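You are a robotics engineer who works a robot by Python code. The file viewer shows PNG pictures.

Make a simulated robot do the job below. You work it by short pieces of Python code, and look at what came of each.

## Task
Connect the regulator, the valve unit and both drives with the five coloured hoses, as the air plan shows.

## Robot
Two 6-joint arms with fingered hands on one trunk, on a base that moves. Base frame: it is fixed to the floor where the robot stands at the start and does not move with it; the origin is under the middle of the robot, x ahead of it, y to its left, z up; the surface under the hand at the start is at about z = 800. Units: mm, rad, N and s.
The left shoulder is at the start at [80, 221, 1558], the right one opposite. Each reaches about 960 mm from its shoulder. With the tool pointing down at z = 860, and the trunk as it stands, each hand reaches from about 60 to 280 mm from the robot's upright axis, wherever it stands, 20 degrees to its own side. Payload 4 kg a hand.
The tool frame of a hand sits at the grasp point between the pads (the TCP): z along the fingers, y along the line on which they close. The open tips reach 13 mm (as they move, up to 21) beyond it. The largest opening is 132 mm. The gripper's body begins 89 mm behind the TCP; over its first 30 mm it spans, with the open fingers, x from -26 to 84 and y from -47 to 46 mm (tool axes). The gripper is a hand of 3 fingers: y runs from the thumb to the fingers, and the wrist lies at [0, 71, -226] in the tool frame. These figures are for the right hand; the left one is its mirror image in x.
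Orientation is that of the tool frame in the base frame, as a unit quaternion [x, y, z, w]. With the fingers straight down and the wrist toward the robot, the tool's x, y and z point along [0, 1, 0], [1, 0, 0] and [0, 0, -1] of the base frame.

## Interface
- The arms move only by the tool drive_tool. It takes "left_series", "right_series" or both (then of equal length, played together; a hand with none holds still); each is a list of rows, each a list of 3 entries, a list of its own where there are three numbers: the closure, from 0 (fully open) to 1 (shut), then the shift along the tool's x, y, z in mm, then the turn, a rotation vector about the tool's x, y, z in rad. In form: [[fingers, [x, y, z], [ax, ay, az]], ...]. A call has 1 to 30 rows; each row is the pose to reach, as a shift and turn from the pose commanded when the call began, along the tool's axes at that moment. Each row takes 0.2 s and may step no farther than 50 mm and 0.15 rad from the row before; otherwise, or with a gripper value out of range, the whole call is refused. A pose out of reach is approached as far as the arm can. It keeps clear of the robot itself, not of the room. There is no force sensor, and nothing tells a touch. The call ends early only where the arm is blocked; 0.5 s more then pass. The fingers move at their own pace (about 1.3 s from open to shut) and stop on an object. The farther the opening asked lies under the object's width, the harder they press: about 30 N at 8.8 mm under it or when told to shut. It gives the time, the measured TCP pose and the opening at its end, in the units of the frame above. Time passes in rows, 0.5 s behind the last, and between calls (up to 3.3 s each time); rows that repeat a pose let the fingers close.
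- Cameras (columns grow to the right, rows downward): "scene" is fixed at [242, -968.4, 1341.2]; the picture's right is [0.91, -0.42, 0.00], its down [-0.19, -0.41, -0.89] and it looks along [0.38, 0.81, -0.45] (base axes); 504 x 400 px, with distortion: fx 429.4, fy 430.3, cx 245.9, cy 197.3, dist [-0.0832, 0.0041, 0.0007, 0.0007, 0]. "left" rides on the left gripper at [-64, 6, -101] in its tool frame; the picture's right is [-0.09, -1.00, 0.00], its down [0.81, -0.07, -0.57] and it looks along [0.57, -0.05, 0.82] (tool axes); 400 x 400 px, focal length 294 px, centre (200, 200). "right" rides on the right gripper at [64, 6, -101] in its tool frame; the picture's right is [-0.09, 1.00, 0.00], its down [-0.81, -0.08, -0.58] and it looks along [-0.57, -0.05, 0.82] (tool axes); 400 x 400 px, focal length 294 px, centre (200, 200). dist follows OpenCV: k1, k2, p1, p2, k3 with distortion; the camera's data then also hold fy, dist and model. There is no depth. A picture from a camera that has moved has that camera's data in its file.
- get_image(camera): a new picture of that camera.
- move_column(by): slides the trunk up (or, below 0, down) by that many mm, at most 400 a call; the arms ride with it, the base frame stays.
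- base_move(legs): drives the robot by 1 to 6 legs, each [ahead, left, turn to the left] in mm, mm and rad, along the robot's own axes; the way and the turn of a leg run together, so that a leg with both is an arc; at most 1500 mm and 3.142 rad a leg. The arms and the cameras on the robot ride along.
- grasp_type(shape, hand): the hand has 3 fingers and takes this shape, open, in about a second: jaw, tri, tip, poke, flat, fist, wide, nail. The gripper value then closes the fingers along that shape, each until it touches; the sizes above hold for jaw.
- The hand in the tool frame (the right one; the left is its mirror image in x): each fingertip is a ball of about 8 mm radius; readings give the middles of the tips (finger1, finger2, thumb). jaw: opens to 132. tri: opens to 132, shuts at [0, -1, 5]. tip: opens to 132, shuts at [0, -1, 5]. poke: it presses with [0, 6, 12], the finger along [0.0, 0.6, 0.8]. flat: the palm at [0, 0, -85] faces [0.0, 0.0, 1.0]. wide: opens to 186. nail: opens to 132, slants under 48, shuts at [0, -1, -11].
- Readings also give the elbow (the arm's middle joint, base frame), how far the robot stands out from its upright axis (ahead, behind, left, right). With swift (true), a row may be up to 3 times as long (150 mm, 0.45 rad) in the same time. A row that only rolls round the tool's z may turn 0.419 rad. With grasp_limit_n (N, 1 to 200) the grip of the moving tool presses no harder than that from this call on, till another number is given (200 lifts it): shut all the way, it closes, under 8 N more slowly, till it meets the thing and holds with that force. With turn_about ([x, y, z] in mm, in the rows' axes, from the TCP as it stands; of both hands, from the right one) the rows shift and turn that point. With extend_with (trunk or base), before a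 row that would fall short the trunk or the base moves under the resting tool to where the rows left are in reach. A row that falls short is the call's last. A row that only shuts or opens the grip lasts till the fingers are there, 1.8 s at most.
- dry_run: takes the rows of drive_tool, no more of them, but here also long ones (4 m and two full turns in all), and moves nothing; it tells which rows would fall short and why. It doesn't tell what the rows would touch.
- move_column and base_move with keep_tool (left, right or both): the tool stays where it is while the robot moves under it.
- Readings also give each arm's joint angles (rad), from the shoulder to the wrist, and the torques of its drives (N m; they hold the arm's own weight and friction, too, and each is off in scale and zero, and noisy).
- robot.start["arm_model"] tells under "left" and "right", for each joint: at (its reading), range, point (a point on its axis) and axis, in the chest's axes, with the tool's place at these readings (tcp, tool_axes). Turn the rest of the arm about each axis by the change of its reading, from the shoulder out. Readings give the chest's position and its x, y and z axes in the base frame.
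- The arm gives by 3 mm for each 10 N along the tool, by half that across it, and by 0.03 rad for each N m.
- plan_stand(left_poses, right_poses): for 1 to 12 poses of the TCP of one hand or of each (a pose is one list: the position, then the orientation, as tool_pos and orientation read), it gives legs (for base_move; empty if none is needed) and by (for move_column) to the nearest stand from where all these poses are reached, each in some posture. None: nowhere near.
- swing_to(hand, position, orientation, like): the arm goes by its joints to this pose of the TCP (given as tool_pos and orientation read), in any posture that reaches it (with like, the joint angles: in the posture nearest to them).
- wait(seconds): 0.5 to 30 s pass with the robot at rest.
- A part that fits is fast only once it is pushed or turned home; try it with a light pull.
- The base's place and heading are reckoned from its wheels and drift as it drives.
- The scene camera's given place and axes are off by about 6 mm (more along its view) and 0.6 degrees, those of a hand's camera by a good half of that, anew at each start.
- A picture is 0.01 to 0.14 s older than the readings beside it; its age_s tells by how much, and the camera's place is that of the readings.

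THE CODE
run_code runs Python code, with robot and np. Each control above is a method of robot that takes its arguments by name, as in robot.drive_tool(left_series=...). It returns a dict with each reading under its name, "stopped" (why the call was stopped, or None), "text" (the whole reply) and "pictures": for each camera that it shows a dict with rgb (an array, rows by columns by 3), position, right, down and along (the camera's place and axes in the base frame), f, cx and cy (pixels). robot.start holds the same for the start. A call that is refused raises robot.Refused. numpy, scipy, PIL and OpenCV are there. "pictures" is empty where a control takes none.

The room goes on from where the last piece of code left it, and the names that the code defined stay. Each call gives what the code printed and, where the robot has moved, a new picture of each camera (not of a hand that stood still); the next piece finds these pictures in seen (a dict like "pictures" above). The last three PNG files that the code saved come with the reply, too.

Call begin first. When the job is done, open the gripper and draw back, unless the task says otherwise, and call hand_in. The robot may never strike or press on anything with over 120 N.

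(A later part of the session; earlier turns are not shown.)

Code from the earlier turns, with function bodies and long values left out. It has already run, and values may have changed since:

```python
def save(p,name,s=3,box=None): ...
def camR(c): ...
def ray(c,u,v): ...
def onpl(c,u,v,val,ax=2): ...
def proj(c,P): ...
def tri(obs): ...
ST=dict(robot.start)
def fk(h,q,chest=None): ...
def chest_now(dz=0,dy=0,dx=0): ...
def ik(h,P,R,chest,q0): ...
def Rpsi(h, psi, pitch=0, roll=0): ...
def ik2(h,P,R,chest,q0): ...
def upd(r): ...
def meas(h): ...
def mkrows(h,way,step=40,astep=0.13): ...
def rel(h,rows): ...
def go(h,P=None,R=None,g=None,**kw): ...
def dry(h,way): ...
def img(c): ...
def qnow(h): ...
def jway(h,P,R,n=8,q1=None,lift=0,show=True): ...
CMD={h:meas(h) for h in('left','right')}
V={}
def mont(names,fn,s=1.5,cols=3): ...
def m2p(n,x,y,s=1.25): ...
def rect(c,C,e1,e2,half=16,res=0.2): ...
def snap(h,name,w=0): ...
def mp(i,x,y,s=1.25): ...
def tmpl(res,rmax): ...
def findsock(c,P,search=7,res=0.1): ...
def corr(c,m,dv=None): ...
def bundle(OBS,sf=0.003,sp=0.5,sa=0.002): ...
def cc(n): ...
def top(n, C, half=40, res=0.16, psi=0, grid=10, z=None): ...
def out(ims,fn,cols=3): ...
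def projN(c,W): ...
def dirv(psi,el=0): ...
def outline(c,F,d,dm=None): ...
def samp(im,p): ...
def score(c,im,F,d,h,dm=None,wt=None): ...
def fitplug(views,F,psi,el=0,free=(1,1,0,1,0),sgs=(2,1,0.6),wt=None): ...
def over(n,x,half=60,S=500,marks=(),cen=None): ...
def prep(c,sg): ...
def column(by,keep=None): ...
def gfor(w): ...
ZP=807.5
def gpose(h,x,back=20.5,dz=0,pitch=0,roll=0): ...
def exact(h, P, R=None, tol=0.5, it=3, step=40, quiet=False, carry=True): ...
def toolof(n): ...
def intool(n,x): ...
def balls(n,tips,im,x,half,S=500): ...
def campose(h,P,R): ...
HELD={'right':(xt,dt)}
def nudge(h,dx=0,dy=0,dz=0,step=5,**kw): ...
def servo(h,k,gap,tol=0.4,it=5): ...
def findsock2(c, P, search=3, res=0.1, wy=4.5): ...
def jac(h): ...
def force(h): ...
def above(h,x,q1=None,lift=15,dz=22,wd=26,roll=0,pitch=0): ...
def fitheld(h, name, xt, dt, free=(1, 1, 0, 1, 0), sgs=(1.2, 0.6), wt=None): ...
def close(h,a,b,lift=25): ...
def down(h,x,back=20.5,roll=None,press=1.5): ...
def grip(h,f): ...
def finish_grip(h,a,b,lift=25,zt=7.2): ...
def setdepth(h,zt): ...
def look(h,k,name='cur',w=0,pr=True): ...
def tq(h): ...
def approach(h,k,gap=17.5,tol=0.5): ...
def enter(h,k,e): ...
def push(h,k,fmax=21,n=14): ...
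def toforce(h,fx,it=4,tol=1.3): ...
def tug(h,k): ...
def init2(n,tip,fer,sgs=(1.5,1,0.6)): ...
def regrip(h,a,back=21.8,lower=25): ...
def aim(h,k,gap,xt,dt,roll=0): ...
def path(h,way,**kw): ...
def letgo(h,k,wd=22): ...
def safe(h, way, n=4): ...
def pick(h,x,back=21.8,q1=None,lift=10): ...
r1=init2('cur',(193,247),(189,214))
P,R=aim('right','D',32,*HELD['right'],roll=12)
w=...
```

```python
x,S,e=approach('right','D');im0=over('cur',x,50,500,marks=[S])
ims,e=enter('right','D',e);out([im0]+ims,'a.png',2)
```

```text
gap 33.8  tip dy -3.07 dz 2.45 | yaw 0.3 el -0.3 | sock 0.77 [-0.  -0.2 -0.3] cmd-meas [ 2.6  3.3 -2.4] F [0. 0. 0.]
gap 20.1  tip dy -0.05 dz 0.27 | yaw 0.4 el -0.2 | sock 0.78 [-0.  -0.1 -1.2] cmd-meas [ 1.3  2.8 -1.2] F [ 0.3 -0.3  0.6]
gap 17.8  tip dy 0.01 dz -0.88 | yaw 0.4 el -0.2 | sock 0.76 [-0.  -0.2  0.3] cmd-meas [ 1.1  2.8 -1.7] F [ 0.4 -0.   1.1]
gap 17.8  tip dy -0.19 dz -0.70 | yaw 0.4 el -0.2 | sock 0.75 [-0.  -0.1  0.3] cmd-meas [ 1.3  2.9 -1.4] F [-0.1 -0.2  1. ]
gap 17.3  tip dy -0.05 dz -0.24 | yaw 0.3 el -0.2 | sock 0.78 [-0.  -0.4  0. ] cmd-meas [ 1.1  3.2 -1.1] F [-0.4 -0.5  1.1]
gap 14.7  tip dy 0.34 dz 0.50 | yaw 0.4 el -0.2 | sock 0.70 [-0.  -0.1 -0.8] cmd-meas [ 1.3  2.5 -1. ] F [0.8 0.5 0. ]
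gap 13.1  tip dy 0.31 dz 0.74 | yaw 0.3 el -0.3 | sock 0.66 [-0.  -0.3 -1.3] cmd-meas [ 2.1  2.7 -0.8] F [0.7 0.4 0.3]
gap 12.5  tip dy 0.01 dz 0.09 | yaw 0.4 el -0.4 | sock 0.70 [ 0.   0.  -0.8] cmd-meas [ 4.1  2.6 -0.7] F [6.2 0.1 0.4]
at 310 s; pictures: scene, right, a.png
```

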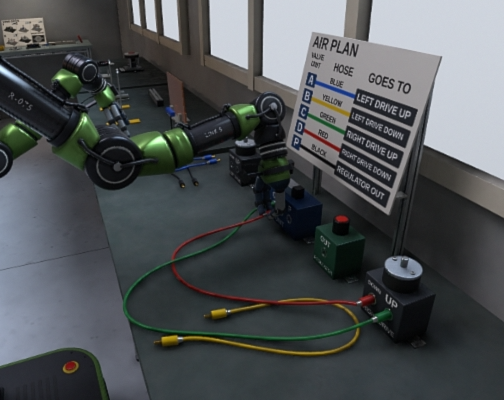

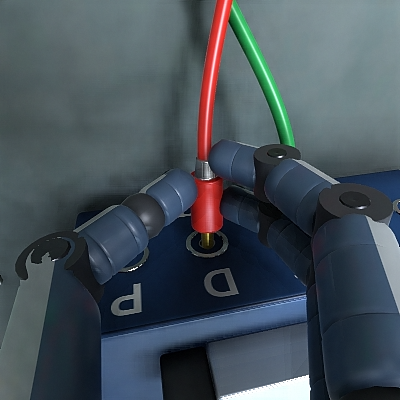

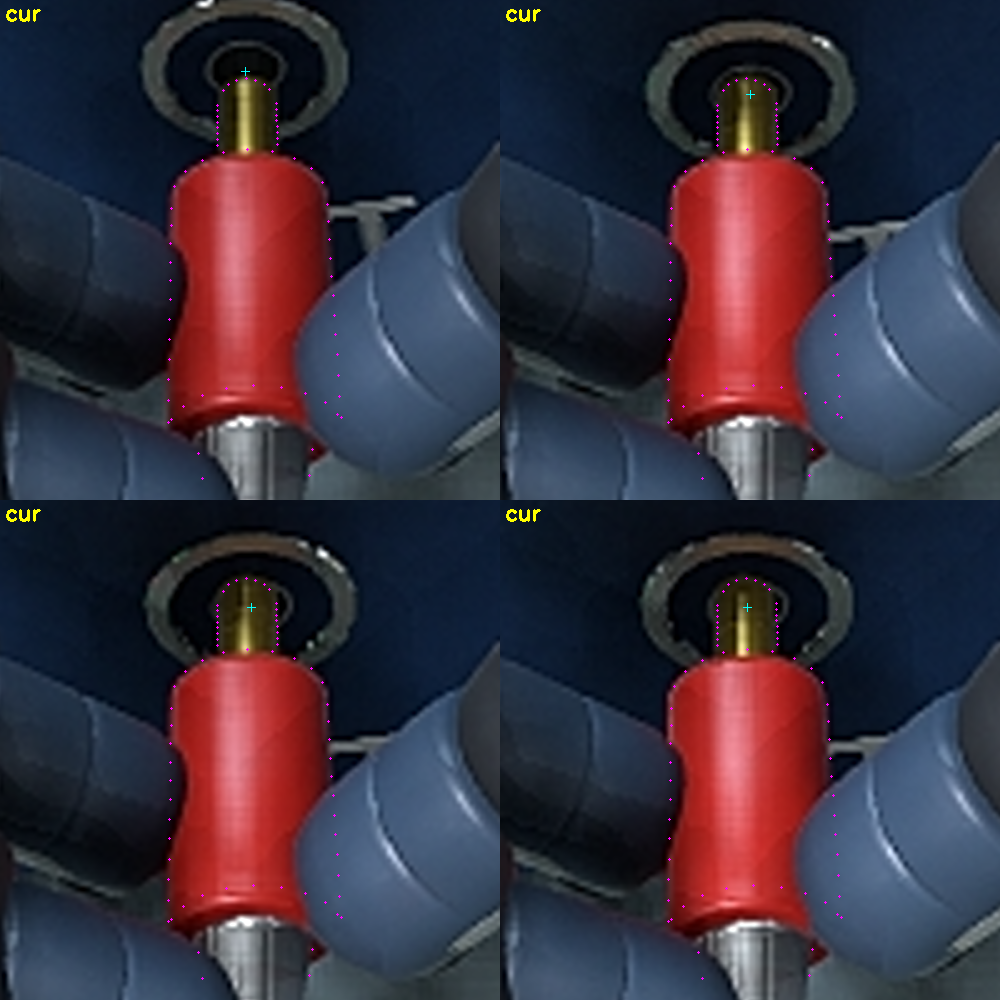

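```python
nudge('right',-7)
a,b=HELD['right'];snap('right','held',0.5)
b2=b+[0,0,-0.04];b2/=np.linalg.norm(b2)
a,b,xx=fitheld('right','held',a+[0.8,0,-1.0],b2);HELD['right']=(a,b)
x,S,e=look('right','D')
P,R=aim('right','D',19,*HELD['right'],roll=12);go('right',P+(CMD['right'][0]-toolof('cur')[0]),R)
x,S,e=approach('right','D');im0=over('cur',x,50,500,marks=[S])
ims,e=enter('right','D',e);out([im0]+ims,'a.png',2)
```

```text
in tool [-23.15  -0.15   5.5   -4.29  -2.29]
gap 17.1  tip dy 0.26 dz 2.32 | yaw -0.7 el 1.9 | sock 0.76 [-0.  -0.6 -0.5] cmd-meas [ 0.5  2.5 -1.7] F [0.2 0.5 0.1]
right at [ 674.7 -185.7  852.3] err [ 0.11 -2.64  1.92] deg [-0.2  -0.06 -0.08] open 9.3 q [-0.1   0.65  0.    1.13 -0.5  -1.8  -1.62]
gap 18.1  tip dy 0.48 dz -0.18 | yaw -0.1 el 0.1 | sock 0.79 [-0.  -0.6  0.3] cmd-meas [-0.3  2.6 -1.8] F [0. 0. 0.]
gap 18.3  tip dy 0.62 dz 0.26 | yaw -0.1 el 0.1 | sock 0.79 [-0.  -0.7  0.2] cmd-meas [ 0.3  2.2 -2. ] F [-0.1 -0.2 -0. ]
gap 18.2  tip dy -0.26 dz 0.84 | yaw -0.1 el 0.0 | sock 0.79 [-0.  -0.6 -0.9] cmd-meas [ 0.9  2.5 -1.6] F [ 0.4 -0.1 -0.1]
gap 18.8  tip dy -0.59 dz 0.44 | yaw -0.0 el 0.0 | sock 0.76 [ 0.   0.1 -0.9] cmd-meas [ 2.   2.3 -1.8] F [ 0.8 -0.1 -1. ]
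gap 16.7  tip dy 0.13 dz -0.34 | yaw 0.0 el 0.1 | sock 0.76 [0.  0.1 0.3] cmd-meas [ 0.9  2.1 -2.4] F [ 0.8  0.1 -0.3]
gap 14.8  tip dy -0.55 dz -0.15 | yaw -0.0 el 0.0 | sock 0.75 [ 0.   0.  -1.1] cmd-meas [ 1.3  2.9 -1.2] F [-0.5 -0.1  0.9]
gap 13.1  tip dy 0.04 dz -0.88 | yaw -0.0 el 0.0 | sock 0.75 [-0.  -0.9 -0.7] cmd-meas [ 2.1  3.1 -0.9] F [ 0.5 -0.2  0.1]
gap 11.3  tip dy -0.13 dz -0.43 | yaw -0.1 el -0.1 | sock 0.70 [-0.  -0.4 -0.3] cmd-meas [ 2.8  2.7 -1.8] F [1.7 0.2 0.2]
at 316 s; pictures: scene, a.png
```

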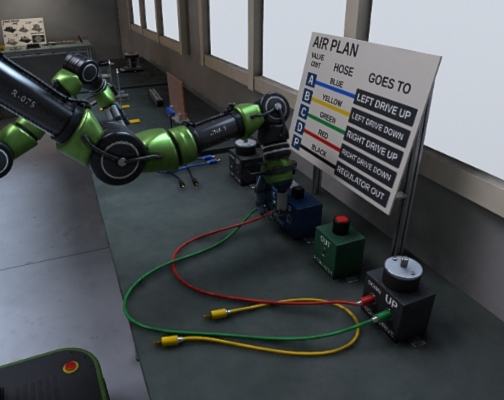

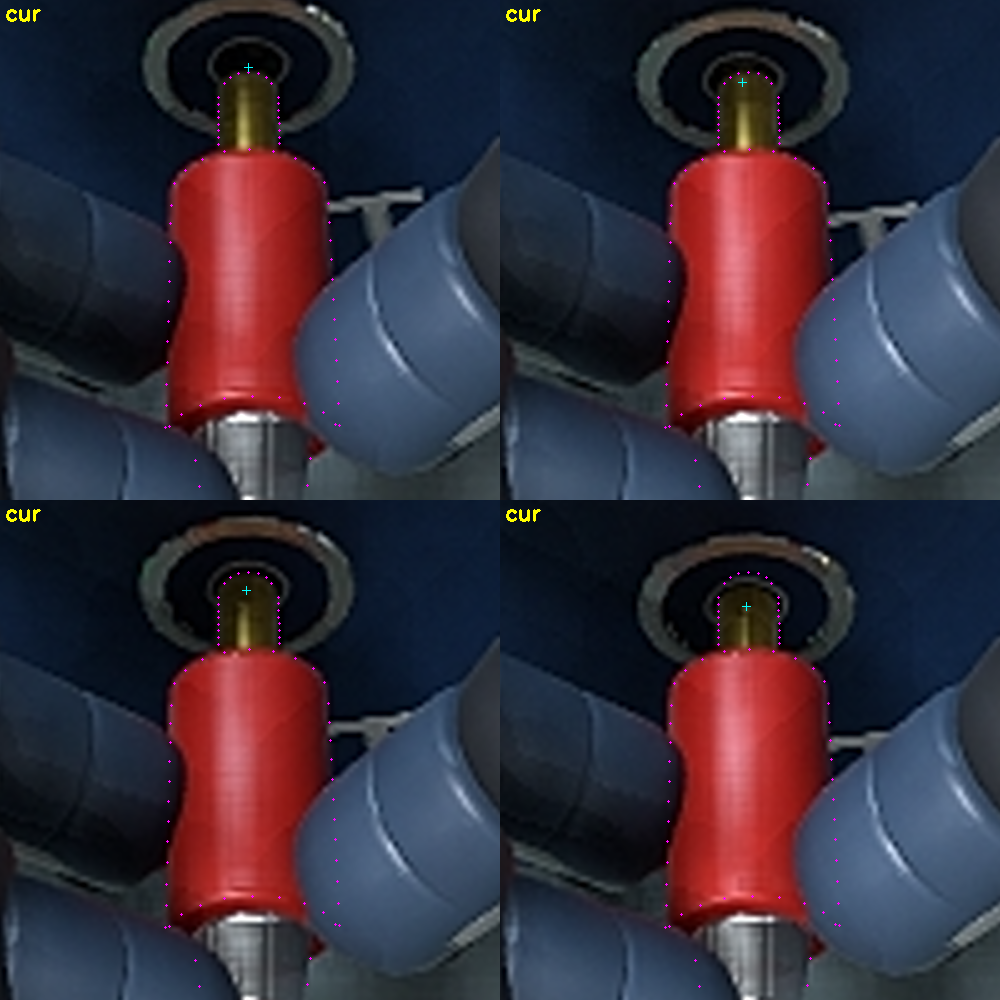

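```python
ims=push('right','D');out(ims[-6:],'a.png',3)
```

```text
gap 8.9  tip dy 0.01 dz -0.17 | yaw -0.1 el -0.1 | sock 0.66 [-0.  -0.3  0. ] cmd-meas [ 2.3  2.4 -2. ] F [5.  1.1 1.5]
gap 6.8  tip dy -0.90 dz -0.45 | yaw -0.1 el -0.1 | sock 0.57 [0. 0. 0.] cmd-meas [ 2.2  2.9 -1.5] F [3.5 0.3 1.6]
gap 6.3  tip dy -0.53 dz -0.66 | yaw -0.0 el -0.3 | sock 0.55 [0. 0. 0.] cmd-meas [ 3.7  2.5 -1.1] F [ 5.5 -0.2  0.9]
gap 5.4  tip dy -0.43 dz -1.04 | yaw -0.0 el -0.4 | sock 0.50 [0. 0. 0.] cmd-meas [ 4.8  2.4 -0.5] F [8.6 0.3 0.8]
gap 4.9  tip dy -0.67 dz -1.69 | yaw 0.1 el -0.4 | sock 0.58 [0. 0. 0.] cmd-meas [6.3 2.6 0.6] F [11.1 -0.   1.1]
gap 3.3  tip dy 0.06 dz -0.45 | yaw 0.1 el -0.4 | sock 0.52 [0. 0. 0.] cmd-meas [ 6.7  1.9 -0.4] F [13.9 -0.5  1.6]
gap -0.6  tip dy -0.60 dz 0.04 | yaw 0.1 el -0.5 | sock 0.28 [0. 0. 0.] cmd-meas [ 4.8  2.7 -0.7] F [11.4 -0.2  2.3]
gap -1.3  tip dy -0.54 dz 0.79 | yaw 0.1 el -0.7 | sock 0.28 [0. 0. 0.] cmd-meas [ 6.   2.6 -1.4] F [16.   0.5  1.9]
at 321 s; pictures: scene, right, a.png
```

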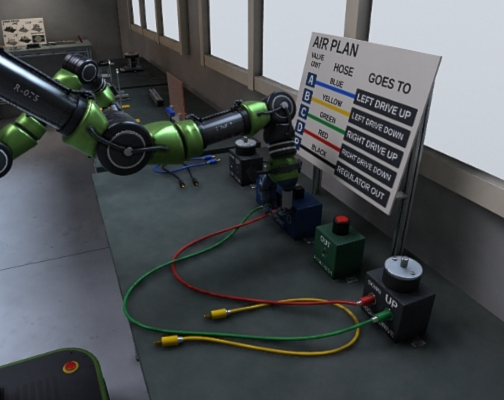

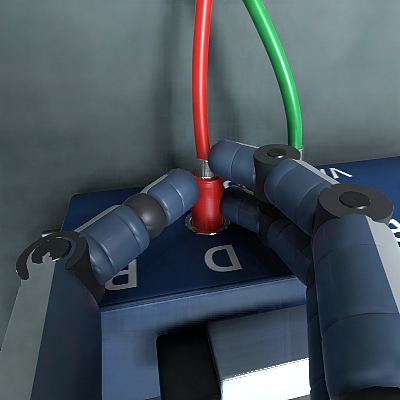

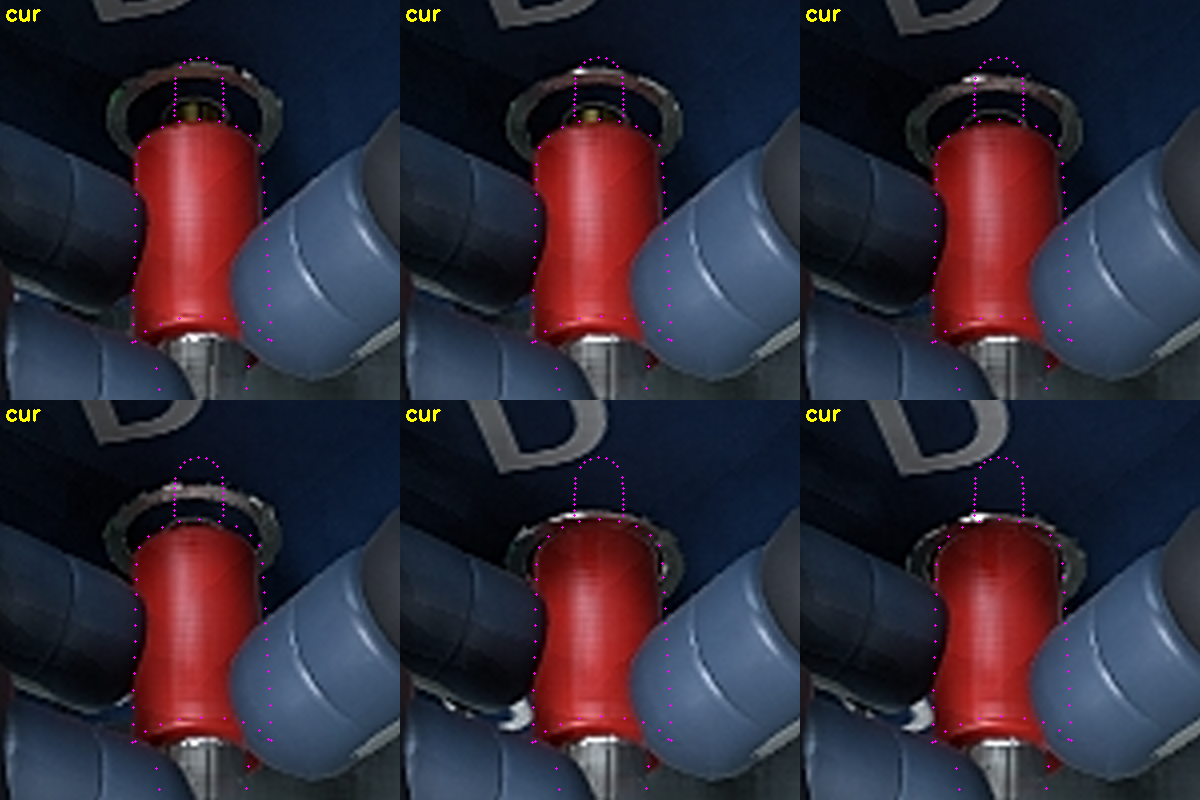

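```python
im,e=tug('right','D')
if e[0]<2.5: out([im,letgo('right','D',20)],'a.png',2)
print(ST['chest position'])
k2=fitplug(['l1'],np.r_[611.9,133.8,ZP],-98,sgs=(1,0.6));k1=init2('l1',(104,65),(152,68),sgs=(1,0.6));print(k1,k2)
for x in(k1,k2):
  for dz in(-40,0,40,80):
    P,R=gpose('right',x,roll=3);q,e=ik2('right',P,R,chest_now(dz),np.array([-0.6,0.7,0,0.8,0.3,-1.8,0.5]));print('R',dz,q,'%.1f'%e,ik2('right',P+[0,0,22],R,chest_now(dz),q)[1])
  for dpsi in(0,8,14):
    xx=x+[0,0,0,dpsi,0];P,R=gpose('left',xx,roll=-3);q,e=ik2('left',P,R,chest_now(60),np.array([-0.1,0.3,0,1.4,0,-0.8,-2.8]));print('L',dpsi,q,'%.1f'%e)
```

```text
neutral [-0.61 -1.8   1.35]
pull [-5.04  0.24  0.01]
gap 0.5  tip dy -0.07 dz -0.43 | yaw -0.2 el 0.1 | sock 0.24 [0. 0. 0.] cmd-meas [-1.4  2.8 -2.4] F [-5.   0.2  0. ]
seat [7.73 0.9  0.56]
neutral [ 1.09  1.41 -1.  ]
seated gap -2.018743788544866 [ 718.   -184.87  846.1    -2.13    0.  ]
[2.8, 0.2, 1332.3]
plug [572.01 139.84 807.5  -96.82   0.  ] len 42
[572.01 139.84 807.5  -96.82   0.  ] [612.24 134.46 807.5  -97.06   0.  ]
R -40 [-0.59  0.99  0.    0.47  0.44 -1.95  0.77] 0.0 2.8658907650234062
R 0 [-0.59  1.04  0.    0.25  0.41 -1.77  0.69] 5.8 0.2961517325797477
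R 40 [-0.59  0.99  0.    0.25  0.41 -1.68  0.66] 17.0 10.703652121283817
R 80 [-0.6   0.93  0.    0.25  0.4  -1.59  0.63] 29.7 22.56395182273243
L 0 [-0.16  0.16  0.    1.56 -0.11 -1.07 -3.  ] 19.0
L 8 [-0.14  0.16  0.    1.57 -0.11 -1.09 -2.96] 0.0
L 14 [-0.16  0.15  0.    1.57 -0.19 -1.1  -2.83] 0.0
R -40 [-0.55  1.1   0.    0.25  0.4  -1.81  0.68] 14.9 10.250759202271686
R 0 [-0.55  1.05  0.    0.25  0.39 -1.72  0.65] 24.5 19.049085478430804
R 40 [-0.56  1.    0.    0.25  0.39 -1.64  0.62] 35.5 29.277511273203654
R 80 [-0.56  0.95  0.    0.25  0.39 -1.54  0.59] 48.1 40.995826419859576
L 0 [-0.16  0.27  0.    1.41 -0.11 -1.03 -3.  ] 19.4
L 8 [-0.14  0.27  0.    1.42 -0.11 -1.05 -2.96] 0.0
L 14 [-0.15  0.27  0.    1.42 -0.19 -1.07 -2.83] 0.0
at 330 s; pictures: scene, right, a.png
```

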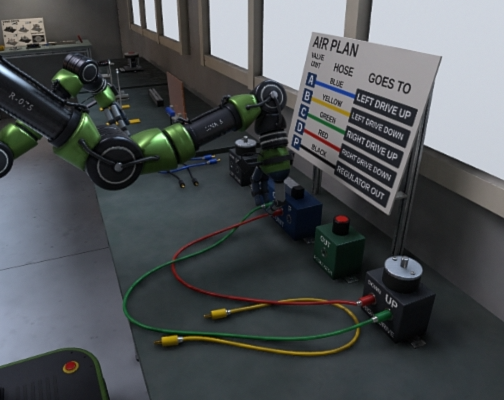

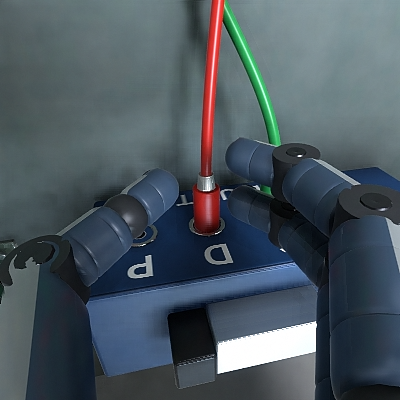

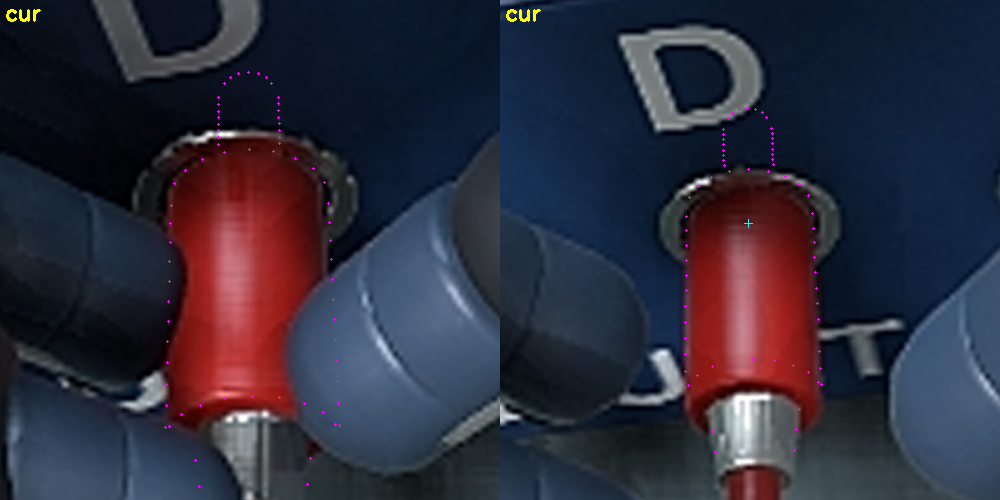

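```python
w=[([650,-200,900],Rpsi('right',5,0,8)),([600,-420,900],Rpsi('right',5,0,0))]
if safe('right',w):path('right',w,step=30)
column(50)
k2t=k2+[0,0,0,11,0]
P,R=gpose('left',k2t,dz=22,roll=-3);P[:2]=(k2[:3]-dirv(k2[3])*18)[:2]
go('left',g=gfor(27),quiet=True)
w=jway('left',P+[0,0,20],R,q1=np.array([-0.1,0.3,0,1.4,0,-1,-2.8]),lift=10)+[(P,R)]
if safe('left',w):
    path('left',w);snap('left','ab',0.5);k2=fitplug(['ab'],k2[:3],k2[3],sgs=(1,0.6));print(k2)
    out([balls('ab',ST['left_fingertips'],over('ab',k2,80,700),k2,80,700)],'a.png',1)
```

```text
right at [ 598.4 -419.8  902.6] err [-1.6  0.2  2.6] deg [-0.22 -0.12  0.27] open 20.8 q [ 0.25  0.46  0.    1.56 -0.67 -1.71 -2.11]
chest [3.0, 0.8, 1380.7] None [array([466.8, 373.2, 978.3]), array([ 598.4, -420.5,  952.2])]
q target [-0.15  0.29  0.    1.54 -0.14 -1.2  -2.91] e 0.0
[[492.11 515.67 537.39 557.18 574.92 590.48 603.71 614.45]
 [352.69 329.93 305.04 278.12 249.28 218.62 186.26 152.32]
 [962.81 947.89 933.05 917.94 902.44 886.63 870.83 855.5 ]]
left at [614.4 149.5 840.3] err [-0.05 -2.82  4.8 ] deg [-0.14 -0.17 -0.29] open 26.8 q [-0.15  0.27  0.    1.53 -0.14 -1.17 -2.91]
[612.14 132.93 807.5  -97.26   0.  ]
at 341 s; pictures: scene, right, left, a.png
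```

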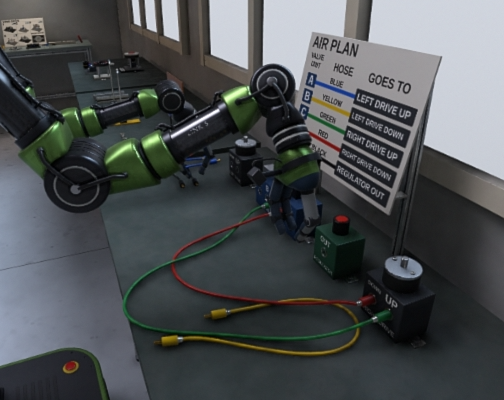

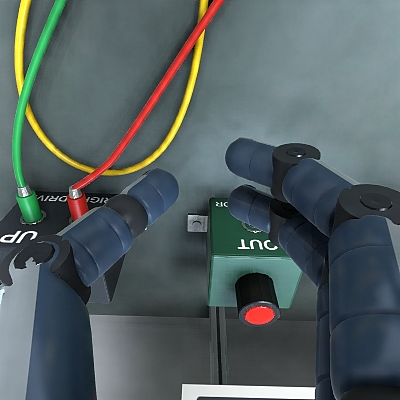

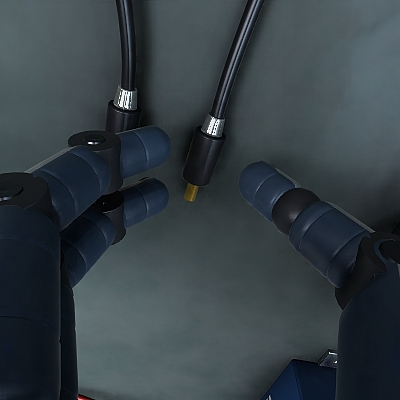

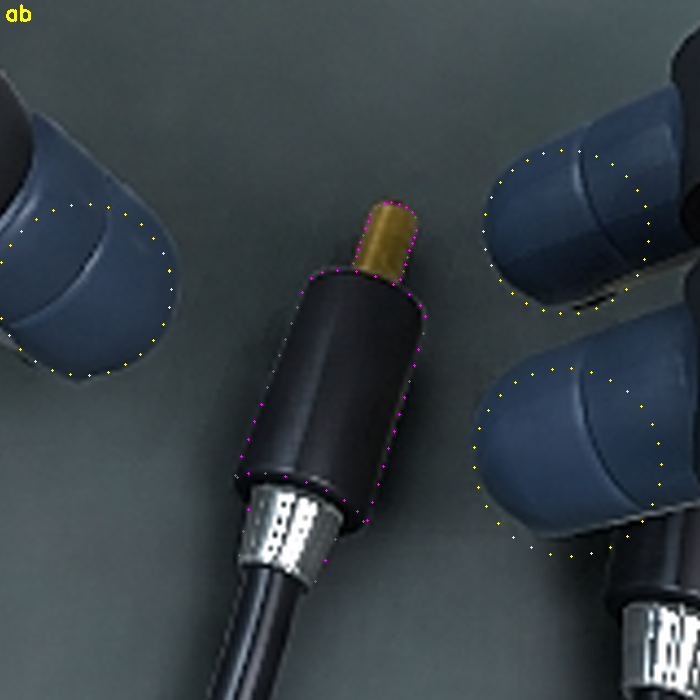

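```python
def loosegrab(h,x,R,back=18,f=8):
    P=x[:3]-dirv(x[3])*back;P[2]=819.5
    exact(h,P,R,step=10,tol=0.9,it=2);snap(h,'dn');z=(meas(h)[0][2]+toolof('dn')[0][2])/2
    go(h,CMD[h][0]+[0,0,812.5-z],step=4);grip(h,6);grip(h,f+4)
    go(h,CMD[h][0]+[0,0,20],step=8);snap(h,'held');print(ST[h+'_opening'])
def lay(h,P,R,wd=26):
    off=np.clip(CMD[h][0]-meas(h)[0],-4,4)
    go(h,np.r_[P[:2],817+off[2]],R,step=8);go(h,g=gfor(wd),quiet=True);go(h,CMD[h][0]+[0,0,35],step=15,quiet=True)
loosegrab('left',k2,CMD['left'][1]);im0=V['held']['rgb']
if 5<ST['left_opening']<15:
    w=[([615,100,845],Rpsi('left',-75,0,-3)),([615,0,845],Rpsi('left',-45,0,-3)),([620,-55,835],Rpsi('left',-20,0,-3))]
    if safe('left',w): path('left',w,step=20)
snap('left','cur');out([im0,V['cur']['rgb']],'a.png',2)
```

```text
left at [615.  150.1 819. ] err [ 0.59 -0.69 -0.5 ] deg [-0.14 -0.17 -0.29] cmdoff [ 0.51  2.35 -3.09] open 26.8
left at [615.5 150.4 815.4] err [ 0.57 -2.74  4.87] deg [-0.05 -0.41 -0.13] open 27.0 q [-0.15  0.27  0.    1.47 -0.15 -1.09 -2.9 ]
grip 6 10.8 [[-11.7, 11.5, 5.3], [11.7, 11.9, 5.8], [0.7, -15.2, 3.9]] [615.9 150.4 814.7]
grip 12 10.2 [[-11.7, 9.1, 4.9], [11.7, 11.9, 5.8], [0.1, -14.1, 3.2]] [615.7 150.5 814.4]
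left at [613.9 151.  831.9] err [-1.03 -2.14  1.37] deg [-0.14 -0.17 -0.29] open 9.9 q [-0.15  0.27  0.    1.51 -0.14 -1.15 -2.9 ]
9.9
left at [617.9 -58.2 837.4] err [-2.1 -3.2  2.4] deg [-0.04 -0.06 -0.05] open 9.9 q [-0.57  0.7   0.    0.83 -0.63 -1.67 -1.37]
at 350 s; pictures: scene, left, a.png
```

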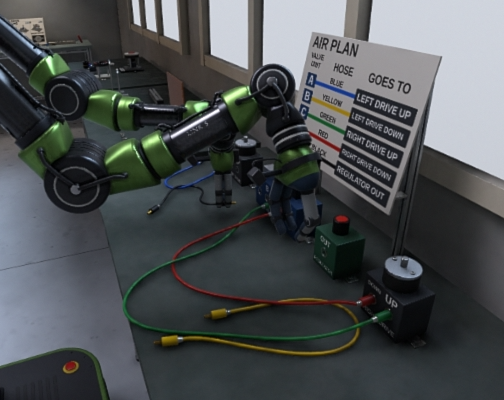

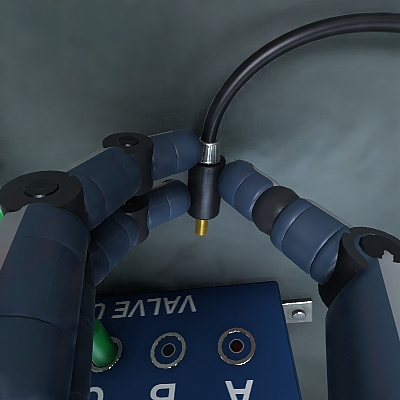

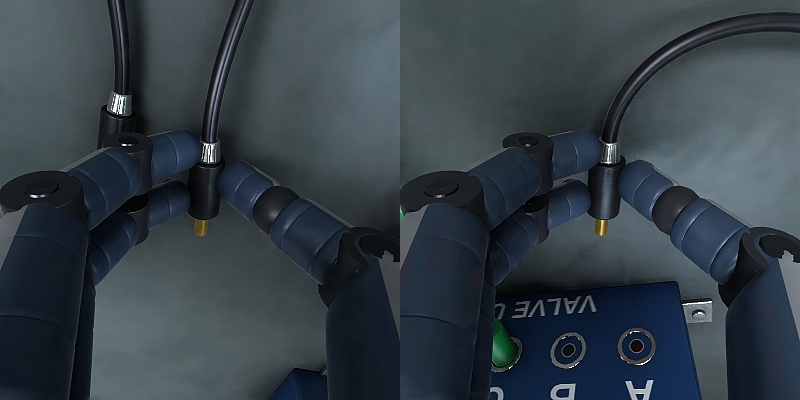

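```python
lay('left',np.array([620,-55]),Rpsi('left',-20,0,-3))
snap('left','kk0',0.5)
w=jway('left',[480,130,960],Rpsi('left',-40,5),show=False)
if safe('left',w):path('left',w);go('left',g=0,quiet=True)
snap('left','kk1',0.5);save(V['kk1'],'a.png',2.5);save(snap('scene','s'),'b.png',5,(100,130,300,280))
```

```text
left at [619.5 -59.  817. ] err [-0.5 -4.   2.4] deg [-0.1  -0.4  -0.27] open 9.9 q [-0.57  0.73  0.    0.73 -0.63 -1.6  -1.32]
left at [479.  127.7 962.4] err [-1.  -2.3  2.4] deg [-0.05 -0.1   0.08] open 25.9 q [-0.38  0.08  0.    2.15 -0.66 -1.82 -2.16]
at 359 s; pictures: scene, left, a.png, b.png
```

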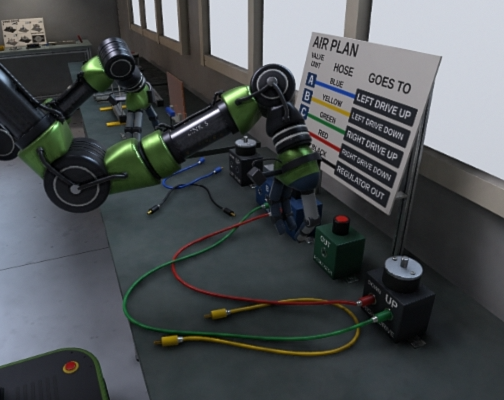

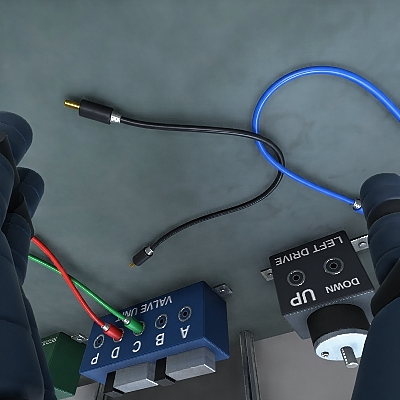

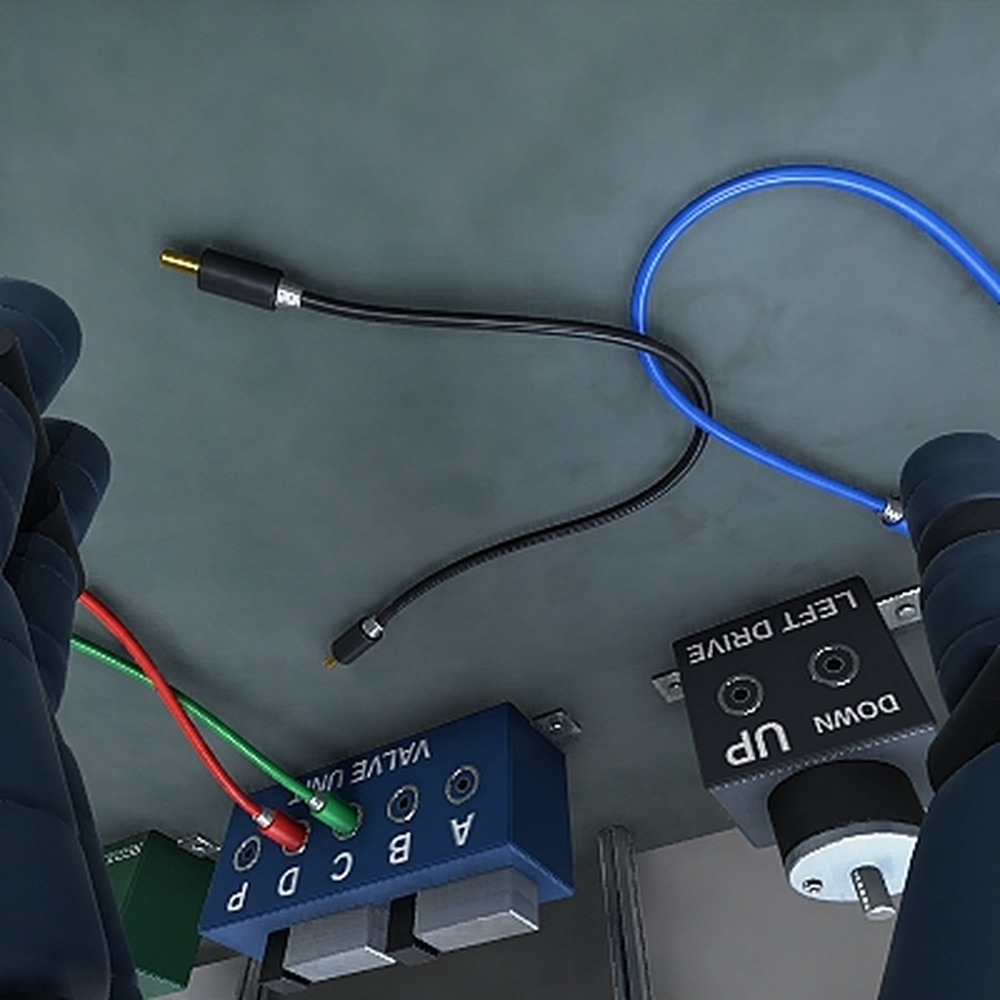

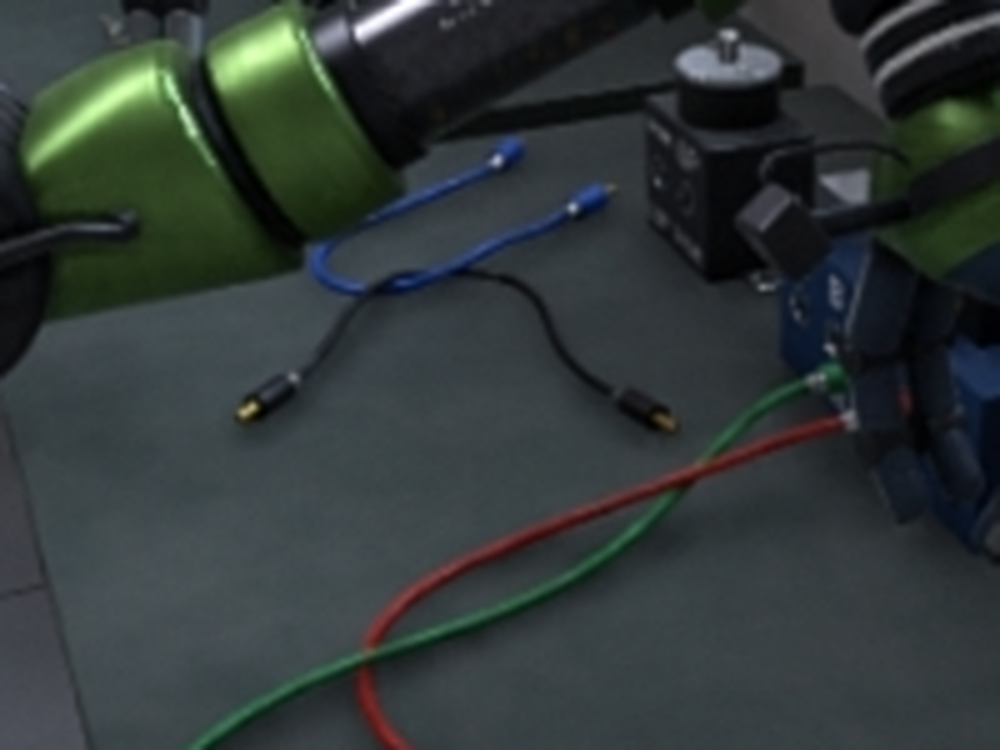

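```python
go('left',g=gfor(26),quiet=True)
w=jway('left',[620,200,900],Rpsi('left',15,10),show=False)
if safe('left',w):path('left',w)
snap('left','bb0',0.5);save(V['bb0'],'a.png',2.5)
```

```text
left at [620.9 197.4 902.2] err [ 0.9 -2.6  2.2] deg [-0.11 -0.19 -0.25] open 25.2 q [-0.19  0.43  0.    1.47 -0.76 -1.97 -1.33]
at 364 s; pictures: scene, left, a.png
```

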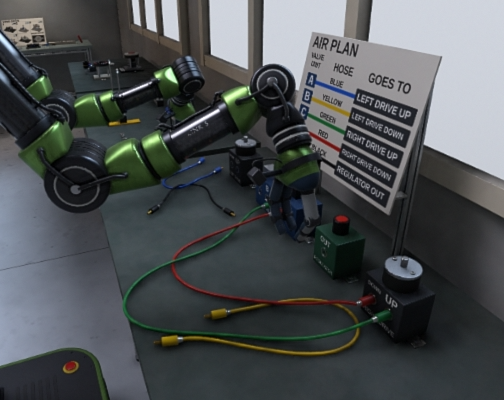

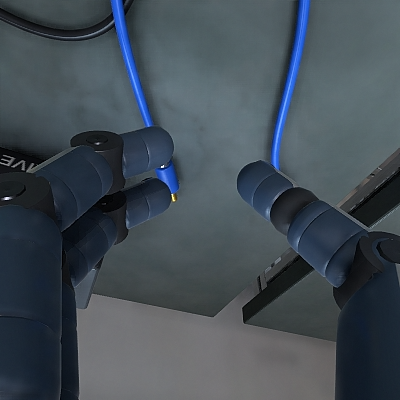

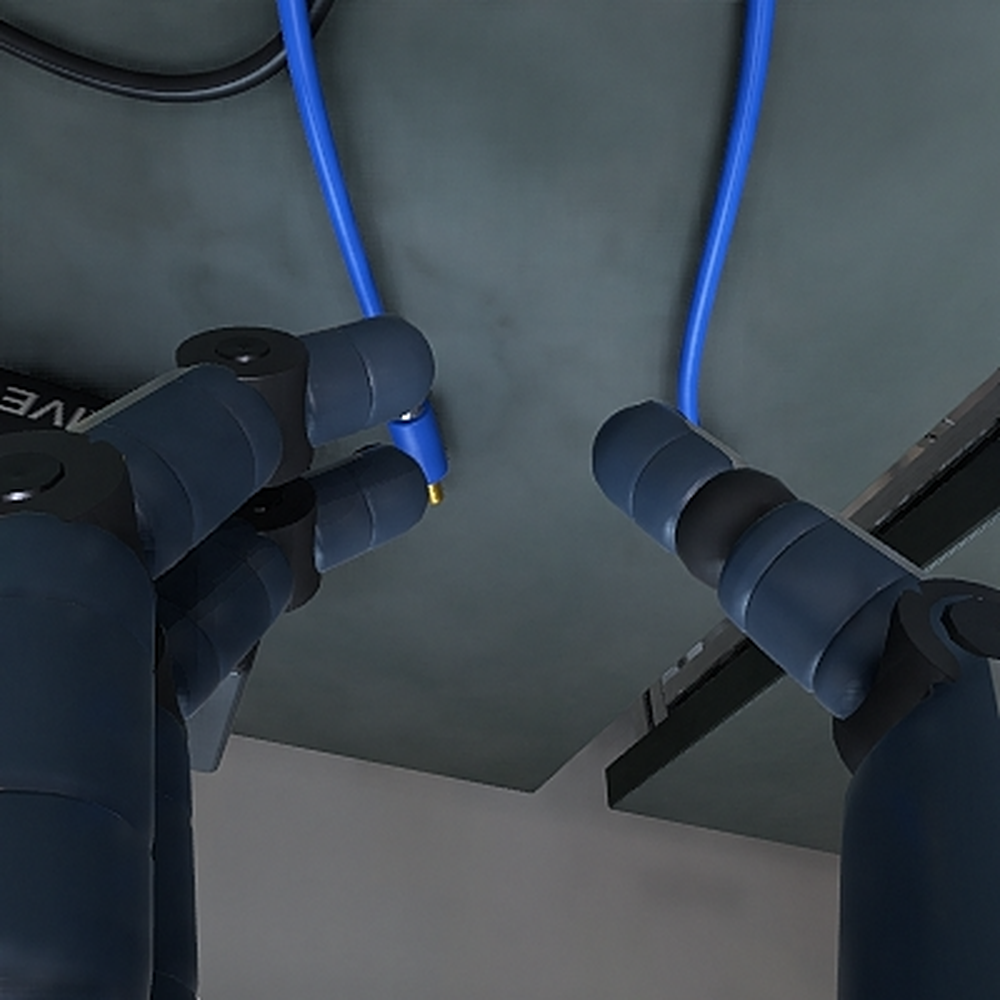

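```python
go('left',[625,185,880],Rpsi('left',15,10));snap('left','bb1',0.5)
b2=init2('bb0',(175,202),(165,165));b2=fitplug(['bb1'],b2[:3],b2[3]);print(b2)
print('drive corner',onpl(cc('kk1'),862/2.5,577/2.5,800),tri([(cc('la'),*mp(0,299,411)),(cc('lb'),*mp(1,816,327)),(cc('lc'),*mp(2,1369,352)),(cc('ld'),*mp(3,334,880))]))
P,R=gpose('left',b2,back=19,roll=-3);print(P,ik2('left',P,R,chest_now(),qnow('left')))
print('front knuckle corner',P+R@[23,58,-35],P+R@[28,47,-89])
out([over('bb1',b2,60,500)],'a.png',1)
```

```text
left at [623.8 182.8 882.5] err [-1.2 -2.2  2.5] deg [ 0.15 -0.28 -0.46] open 25.2 q [-0.22  0.43  0.    1.4  -0.75 -1.94 -1.27]
plug [716.7  204.39 807.5   29.9    0.  ] len 42
[715.1  201.52 807.5   29.36   0.  ]
drive corner [737.24 163.86 800.  ] (array([737.02, 165.22, 883.37]), [array([-0.02,  4.32]), array([-0.4 ,  1.31]), array([-1.35, -5.46]), array([-0.19, -0.01])])
[698.54 192.2  813.5 ] (array([-0.12,  0.97,  0.  ,  0.25, -0.51, -1.6 , -0.85]), np.float64(9.705250469567865))
front knuckle corner [746.09 154.59 851.49] [743.67 169.08 904.84]
at 365 s; pictures: scene, left, a.png
```

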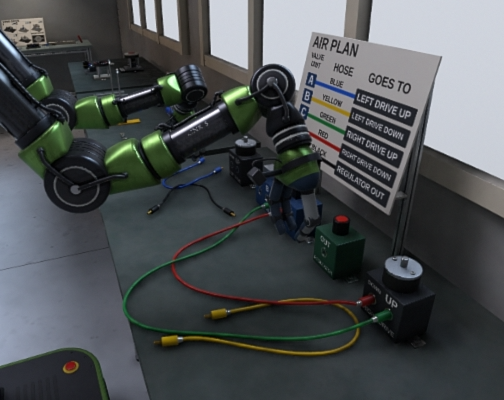

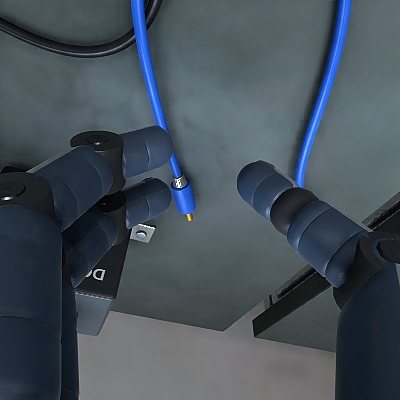

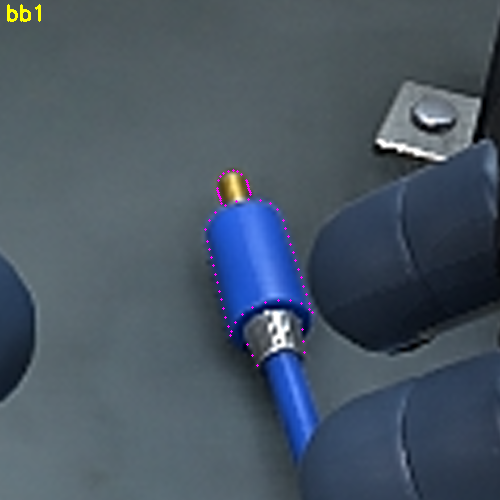

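```python
w=[([640,-500,900],Rpsi('right',5,-5,0))]
if safe('right',w):path('right',w,step=30)
go('right',g=0.3,quiet=True);snap('right','rk',0.5)
out([top('rk',[640,-540,846],70,0.14,0,10)],'a.png',1)
```

```text
right at [ 638.8 -499.5  898.5] err [-1.2  0.5 -1.5] deg [-0.14  0.04 -0.17] open 20.8 q [ 0.35  0.66  0.    1.07 -0.67 -1.49 -2.06]
at 368 s; pictures: scene, right, a.png
```

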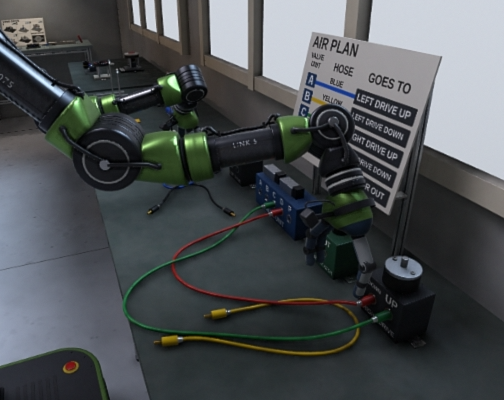

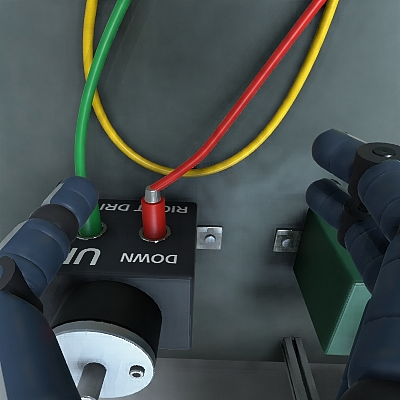

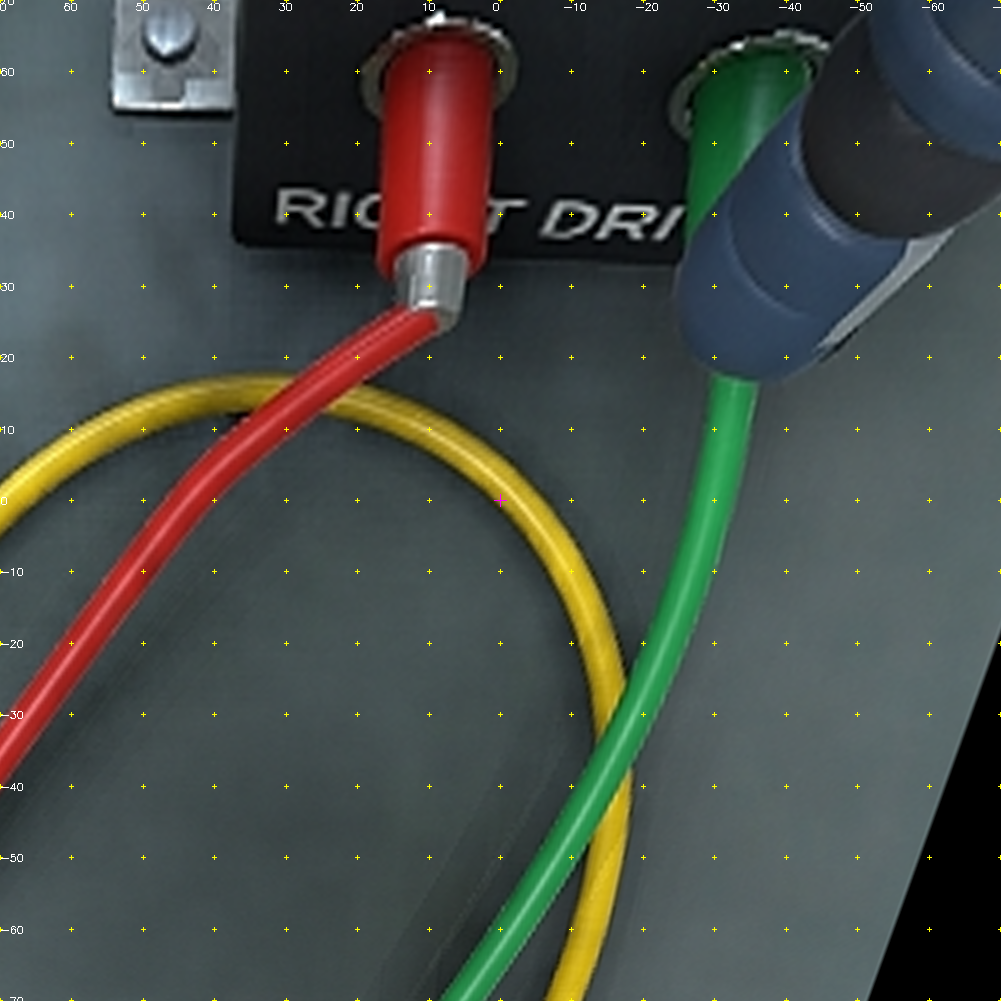

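```python
go('right',g=gfor(24),quiet=True)
w=[([590,-430,930],Rpsi('right',10,10,0))]
if safe('right',w):path('right',w,step=30)
R=Rpsi('left',0,0,-3);P=b2[:3]-dirv(b2[3])*19;P[2]=845
go('left',g=gfor(36),quiet=True);go('left',[650,190,875],R)
column(-40,'left')
print(ik2('left',P-[0,0,32],R,chest_now(),qnow('left')))
go('left',P-[8,0,0],R,step=15);exact('left',P,R,it=1,tol=1);snap('left','ab',0.5);b2=fitplug(['ab'],b2[:3],b2[3]);print(b2)
out([over('ab',b2,120,700)],'a.png',1)
```

```text
right at [ 588.4 -430.5  929.3] err [-1.6 -0.5 -0.7] deg [ 0.08  0.11 -0.44] open 25.1 q [ 0.31  0.32  0.    1.7  -0.54 -1.53 -2.1 ]
left at [649.1 186.1 878.5] err [-0.9 -3.9  3.5] deg [ 0.02  0.11 -0.23] open 35.0 q [-0.16  0.56  0.    1.2  -0.66 -1.81 -1.56]
chest [4.8, -0.1, 1343.1] None [array([649.3, 185.6, 878.7]), array([ 589.4, -431.1,  887.6])]
(array([-0.14,  0.76,  0.  ,  0.76, -0.64, -1.61, -1.43]), np.float64(5.372530154391243e-13))
left at [690.3 193.5 844.9] err [-0.24  1.3  -0.1 ] deg [ 0.02 -0.12 -0.23] open 35.0 q [-0.14  0.7   0.    0.98 -0.65 -1.73 -1.52]
left at [699.2 190.9 843.3] err [ 0.66 -1.3  -1.7 ] deg [ 0.02 -0.24 -0.22] cmdoff [-0.18 -2.38 -2.06] open 35.0
[718.09 201.47 807.5   29.41   0.  ]
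at 378 s; pictures: scene, right, left, a.png
```

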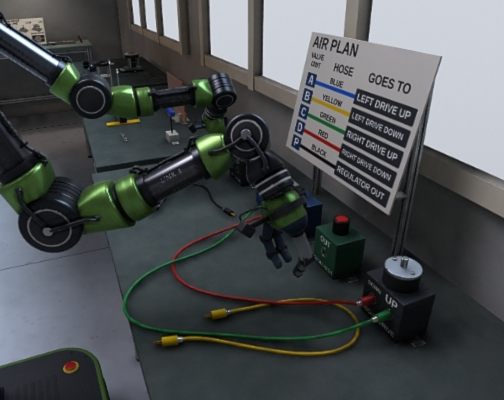

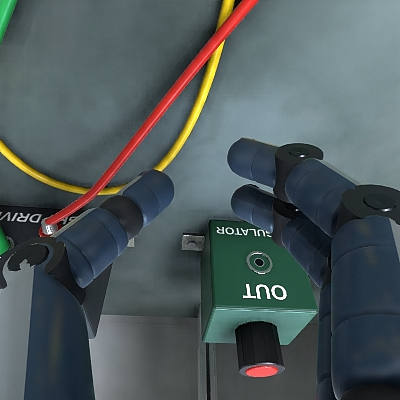

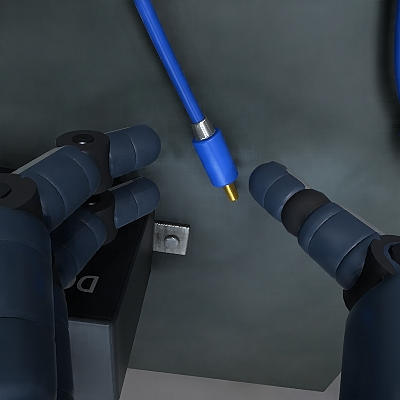

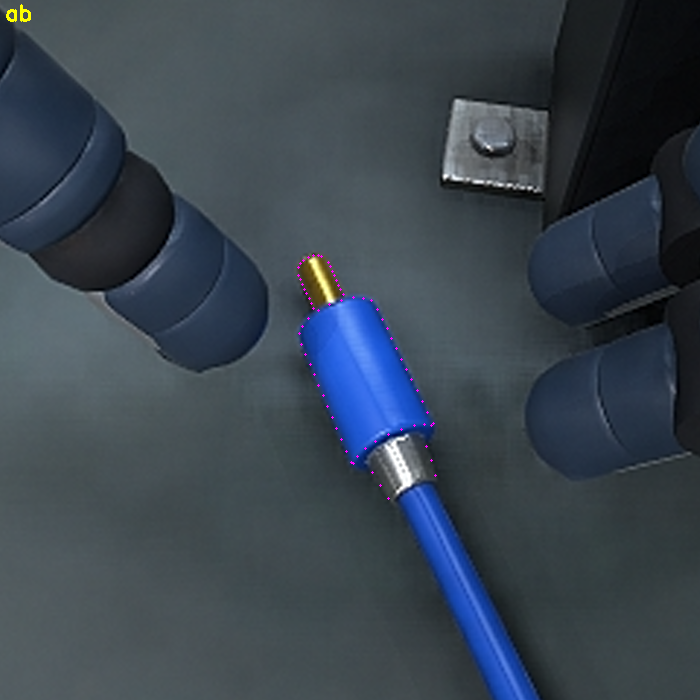

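```python
b2[:2]=[716.8,201.5]
loosegrab('left',b2,CMD['left'][1],back=19)
out([V['dn']['rgb'],V['held']['rgb']],'a.png',2)
```

```text
left at [701.4 192.6 819.3] err [ 1.15  0.43 -0.2 ] deg [ 0.02 -0.24 -0.22] cmdoff [-0.66 -1.22  0.99] open 35.0
left at [701.  191.6 817.1] err [1.41 0.65 3.82] deg [ 0.25 -0.11  0.  ] open 35.6 q [-0.14  0.75  0.    0.79 -0.64 -1.63 -1.44]
grip 6 10.9 [[-11.6, 10.2, 5.5], [12.6, 9.0, 5.2], [0.7, -16.1, 4.3]] [702.6 190.7 815.5]
grip 12 11.2 [[-11.6, 10.2, 5.5], [12.2, 9.4, 4.2], [0.2, -15.0, 3.3]] [702.8 191.7 815.2]
left at [699.4 191.1 831.6] err [-0.19  0.15 -1.68] deg [-0.21  0.23 -0.12] open 11.1 q [-0.14  0.74  0.    0.87 -0.64 -1.68 -1.48]
11.1
at 385 s; pictures: scene, left, a.png
```

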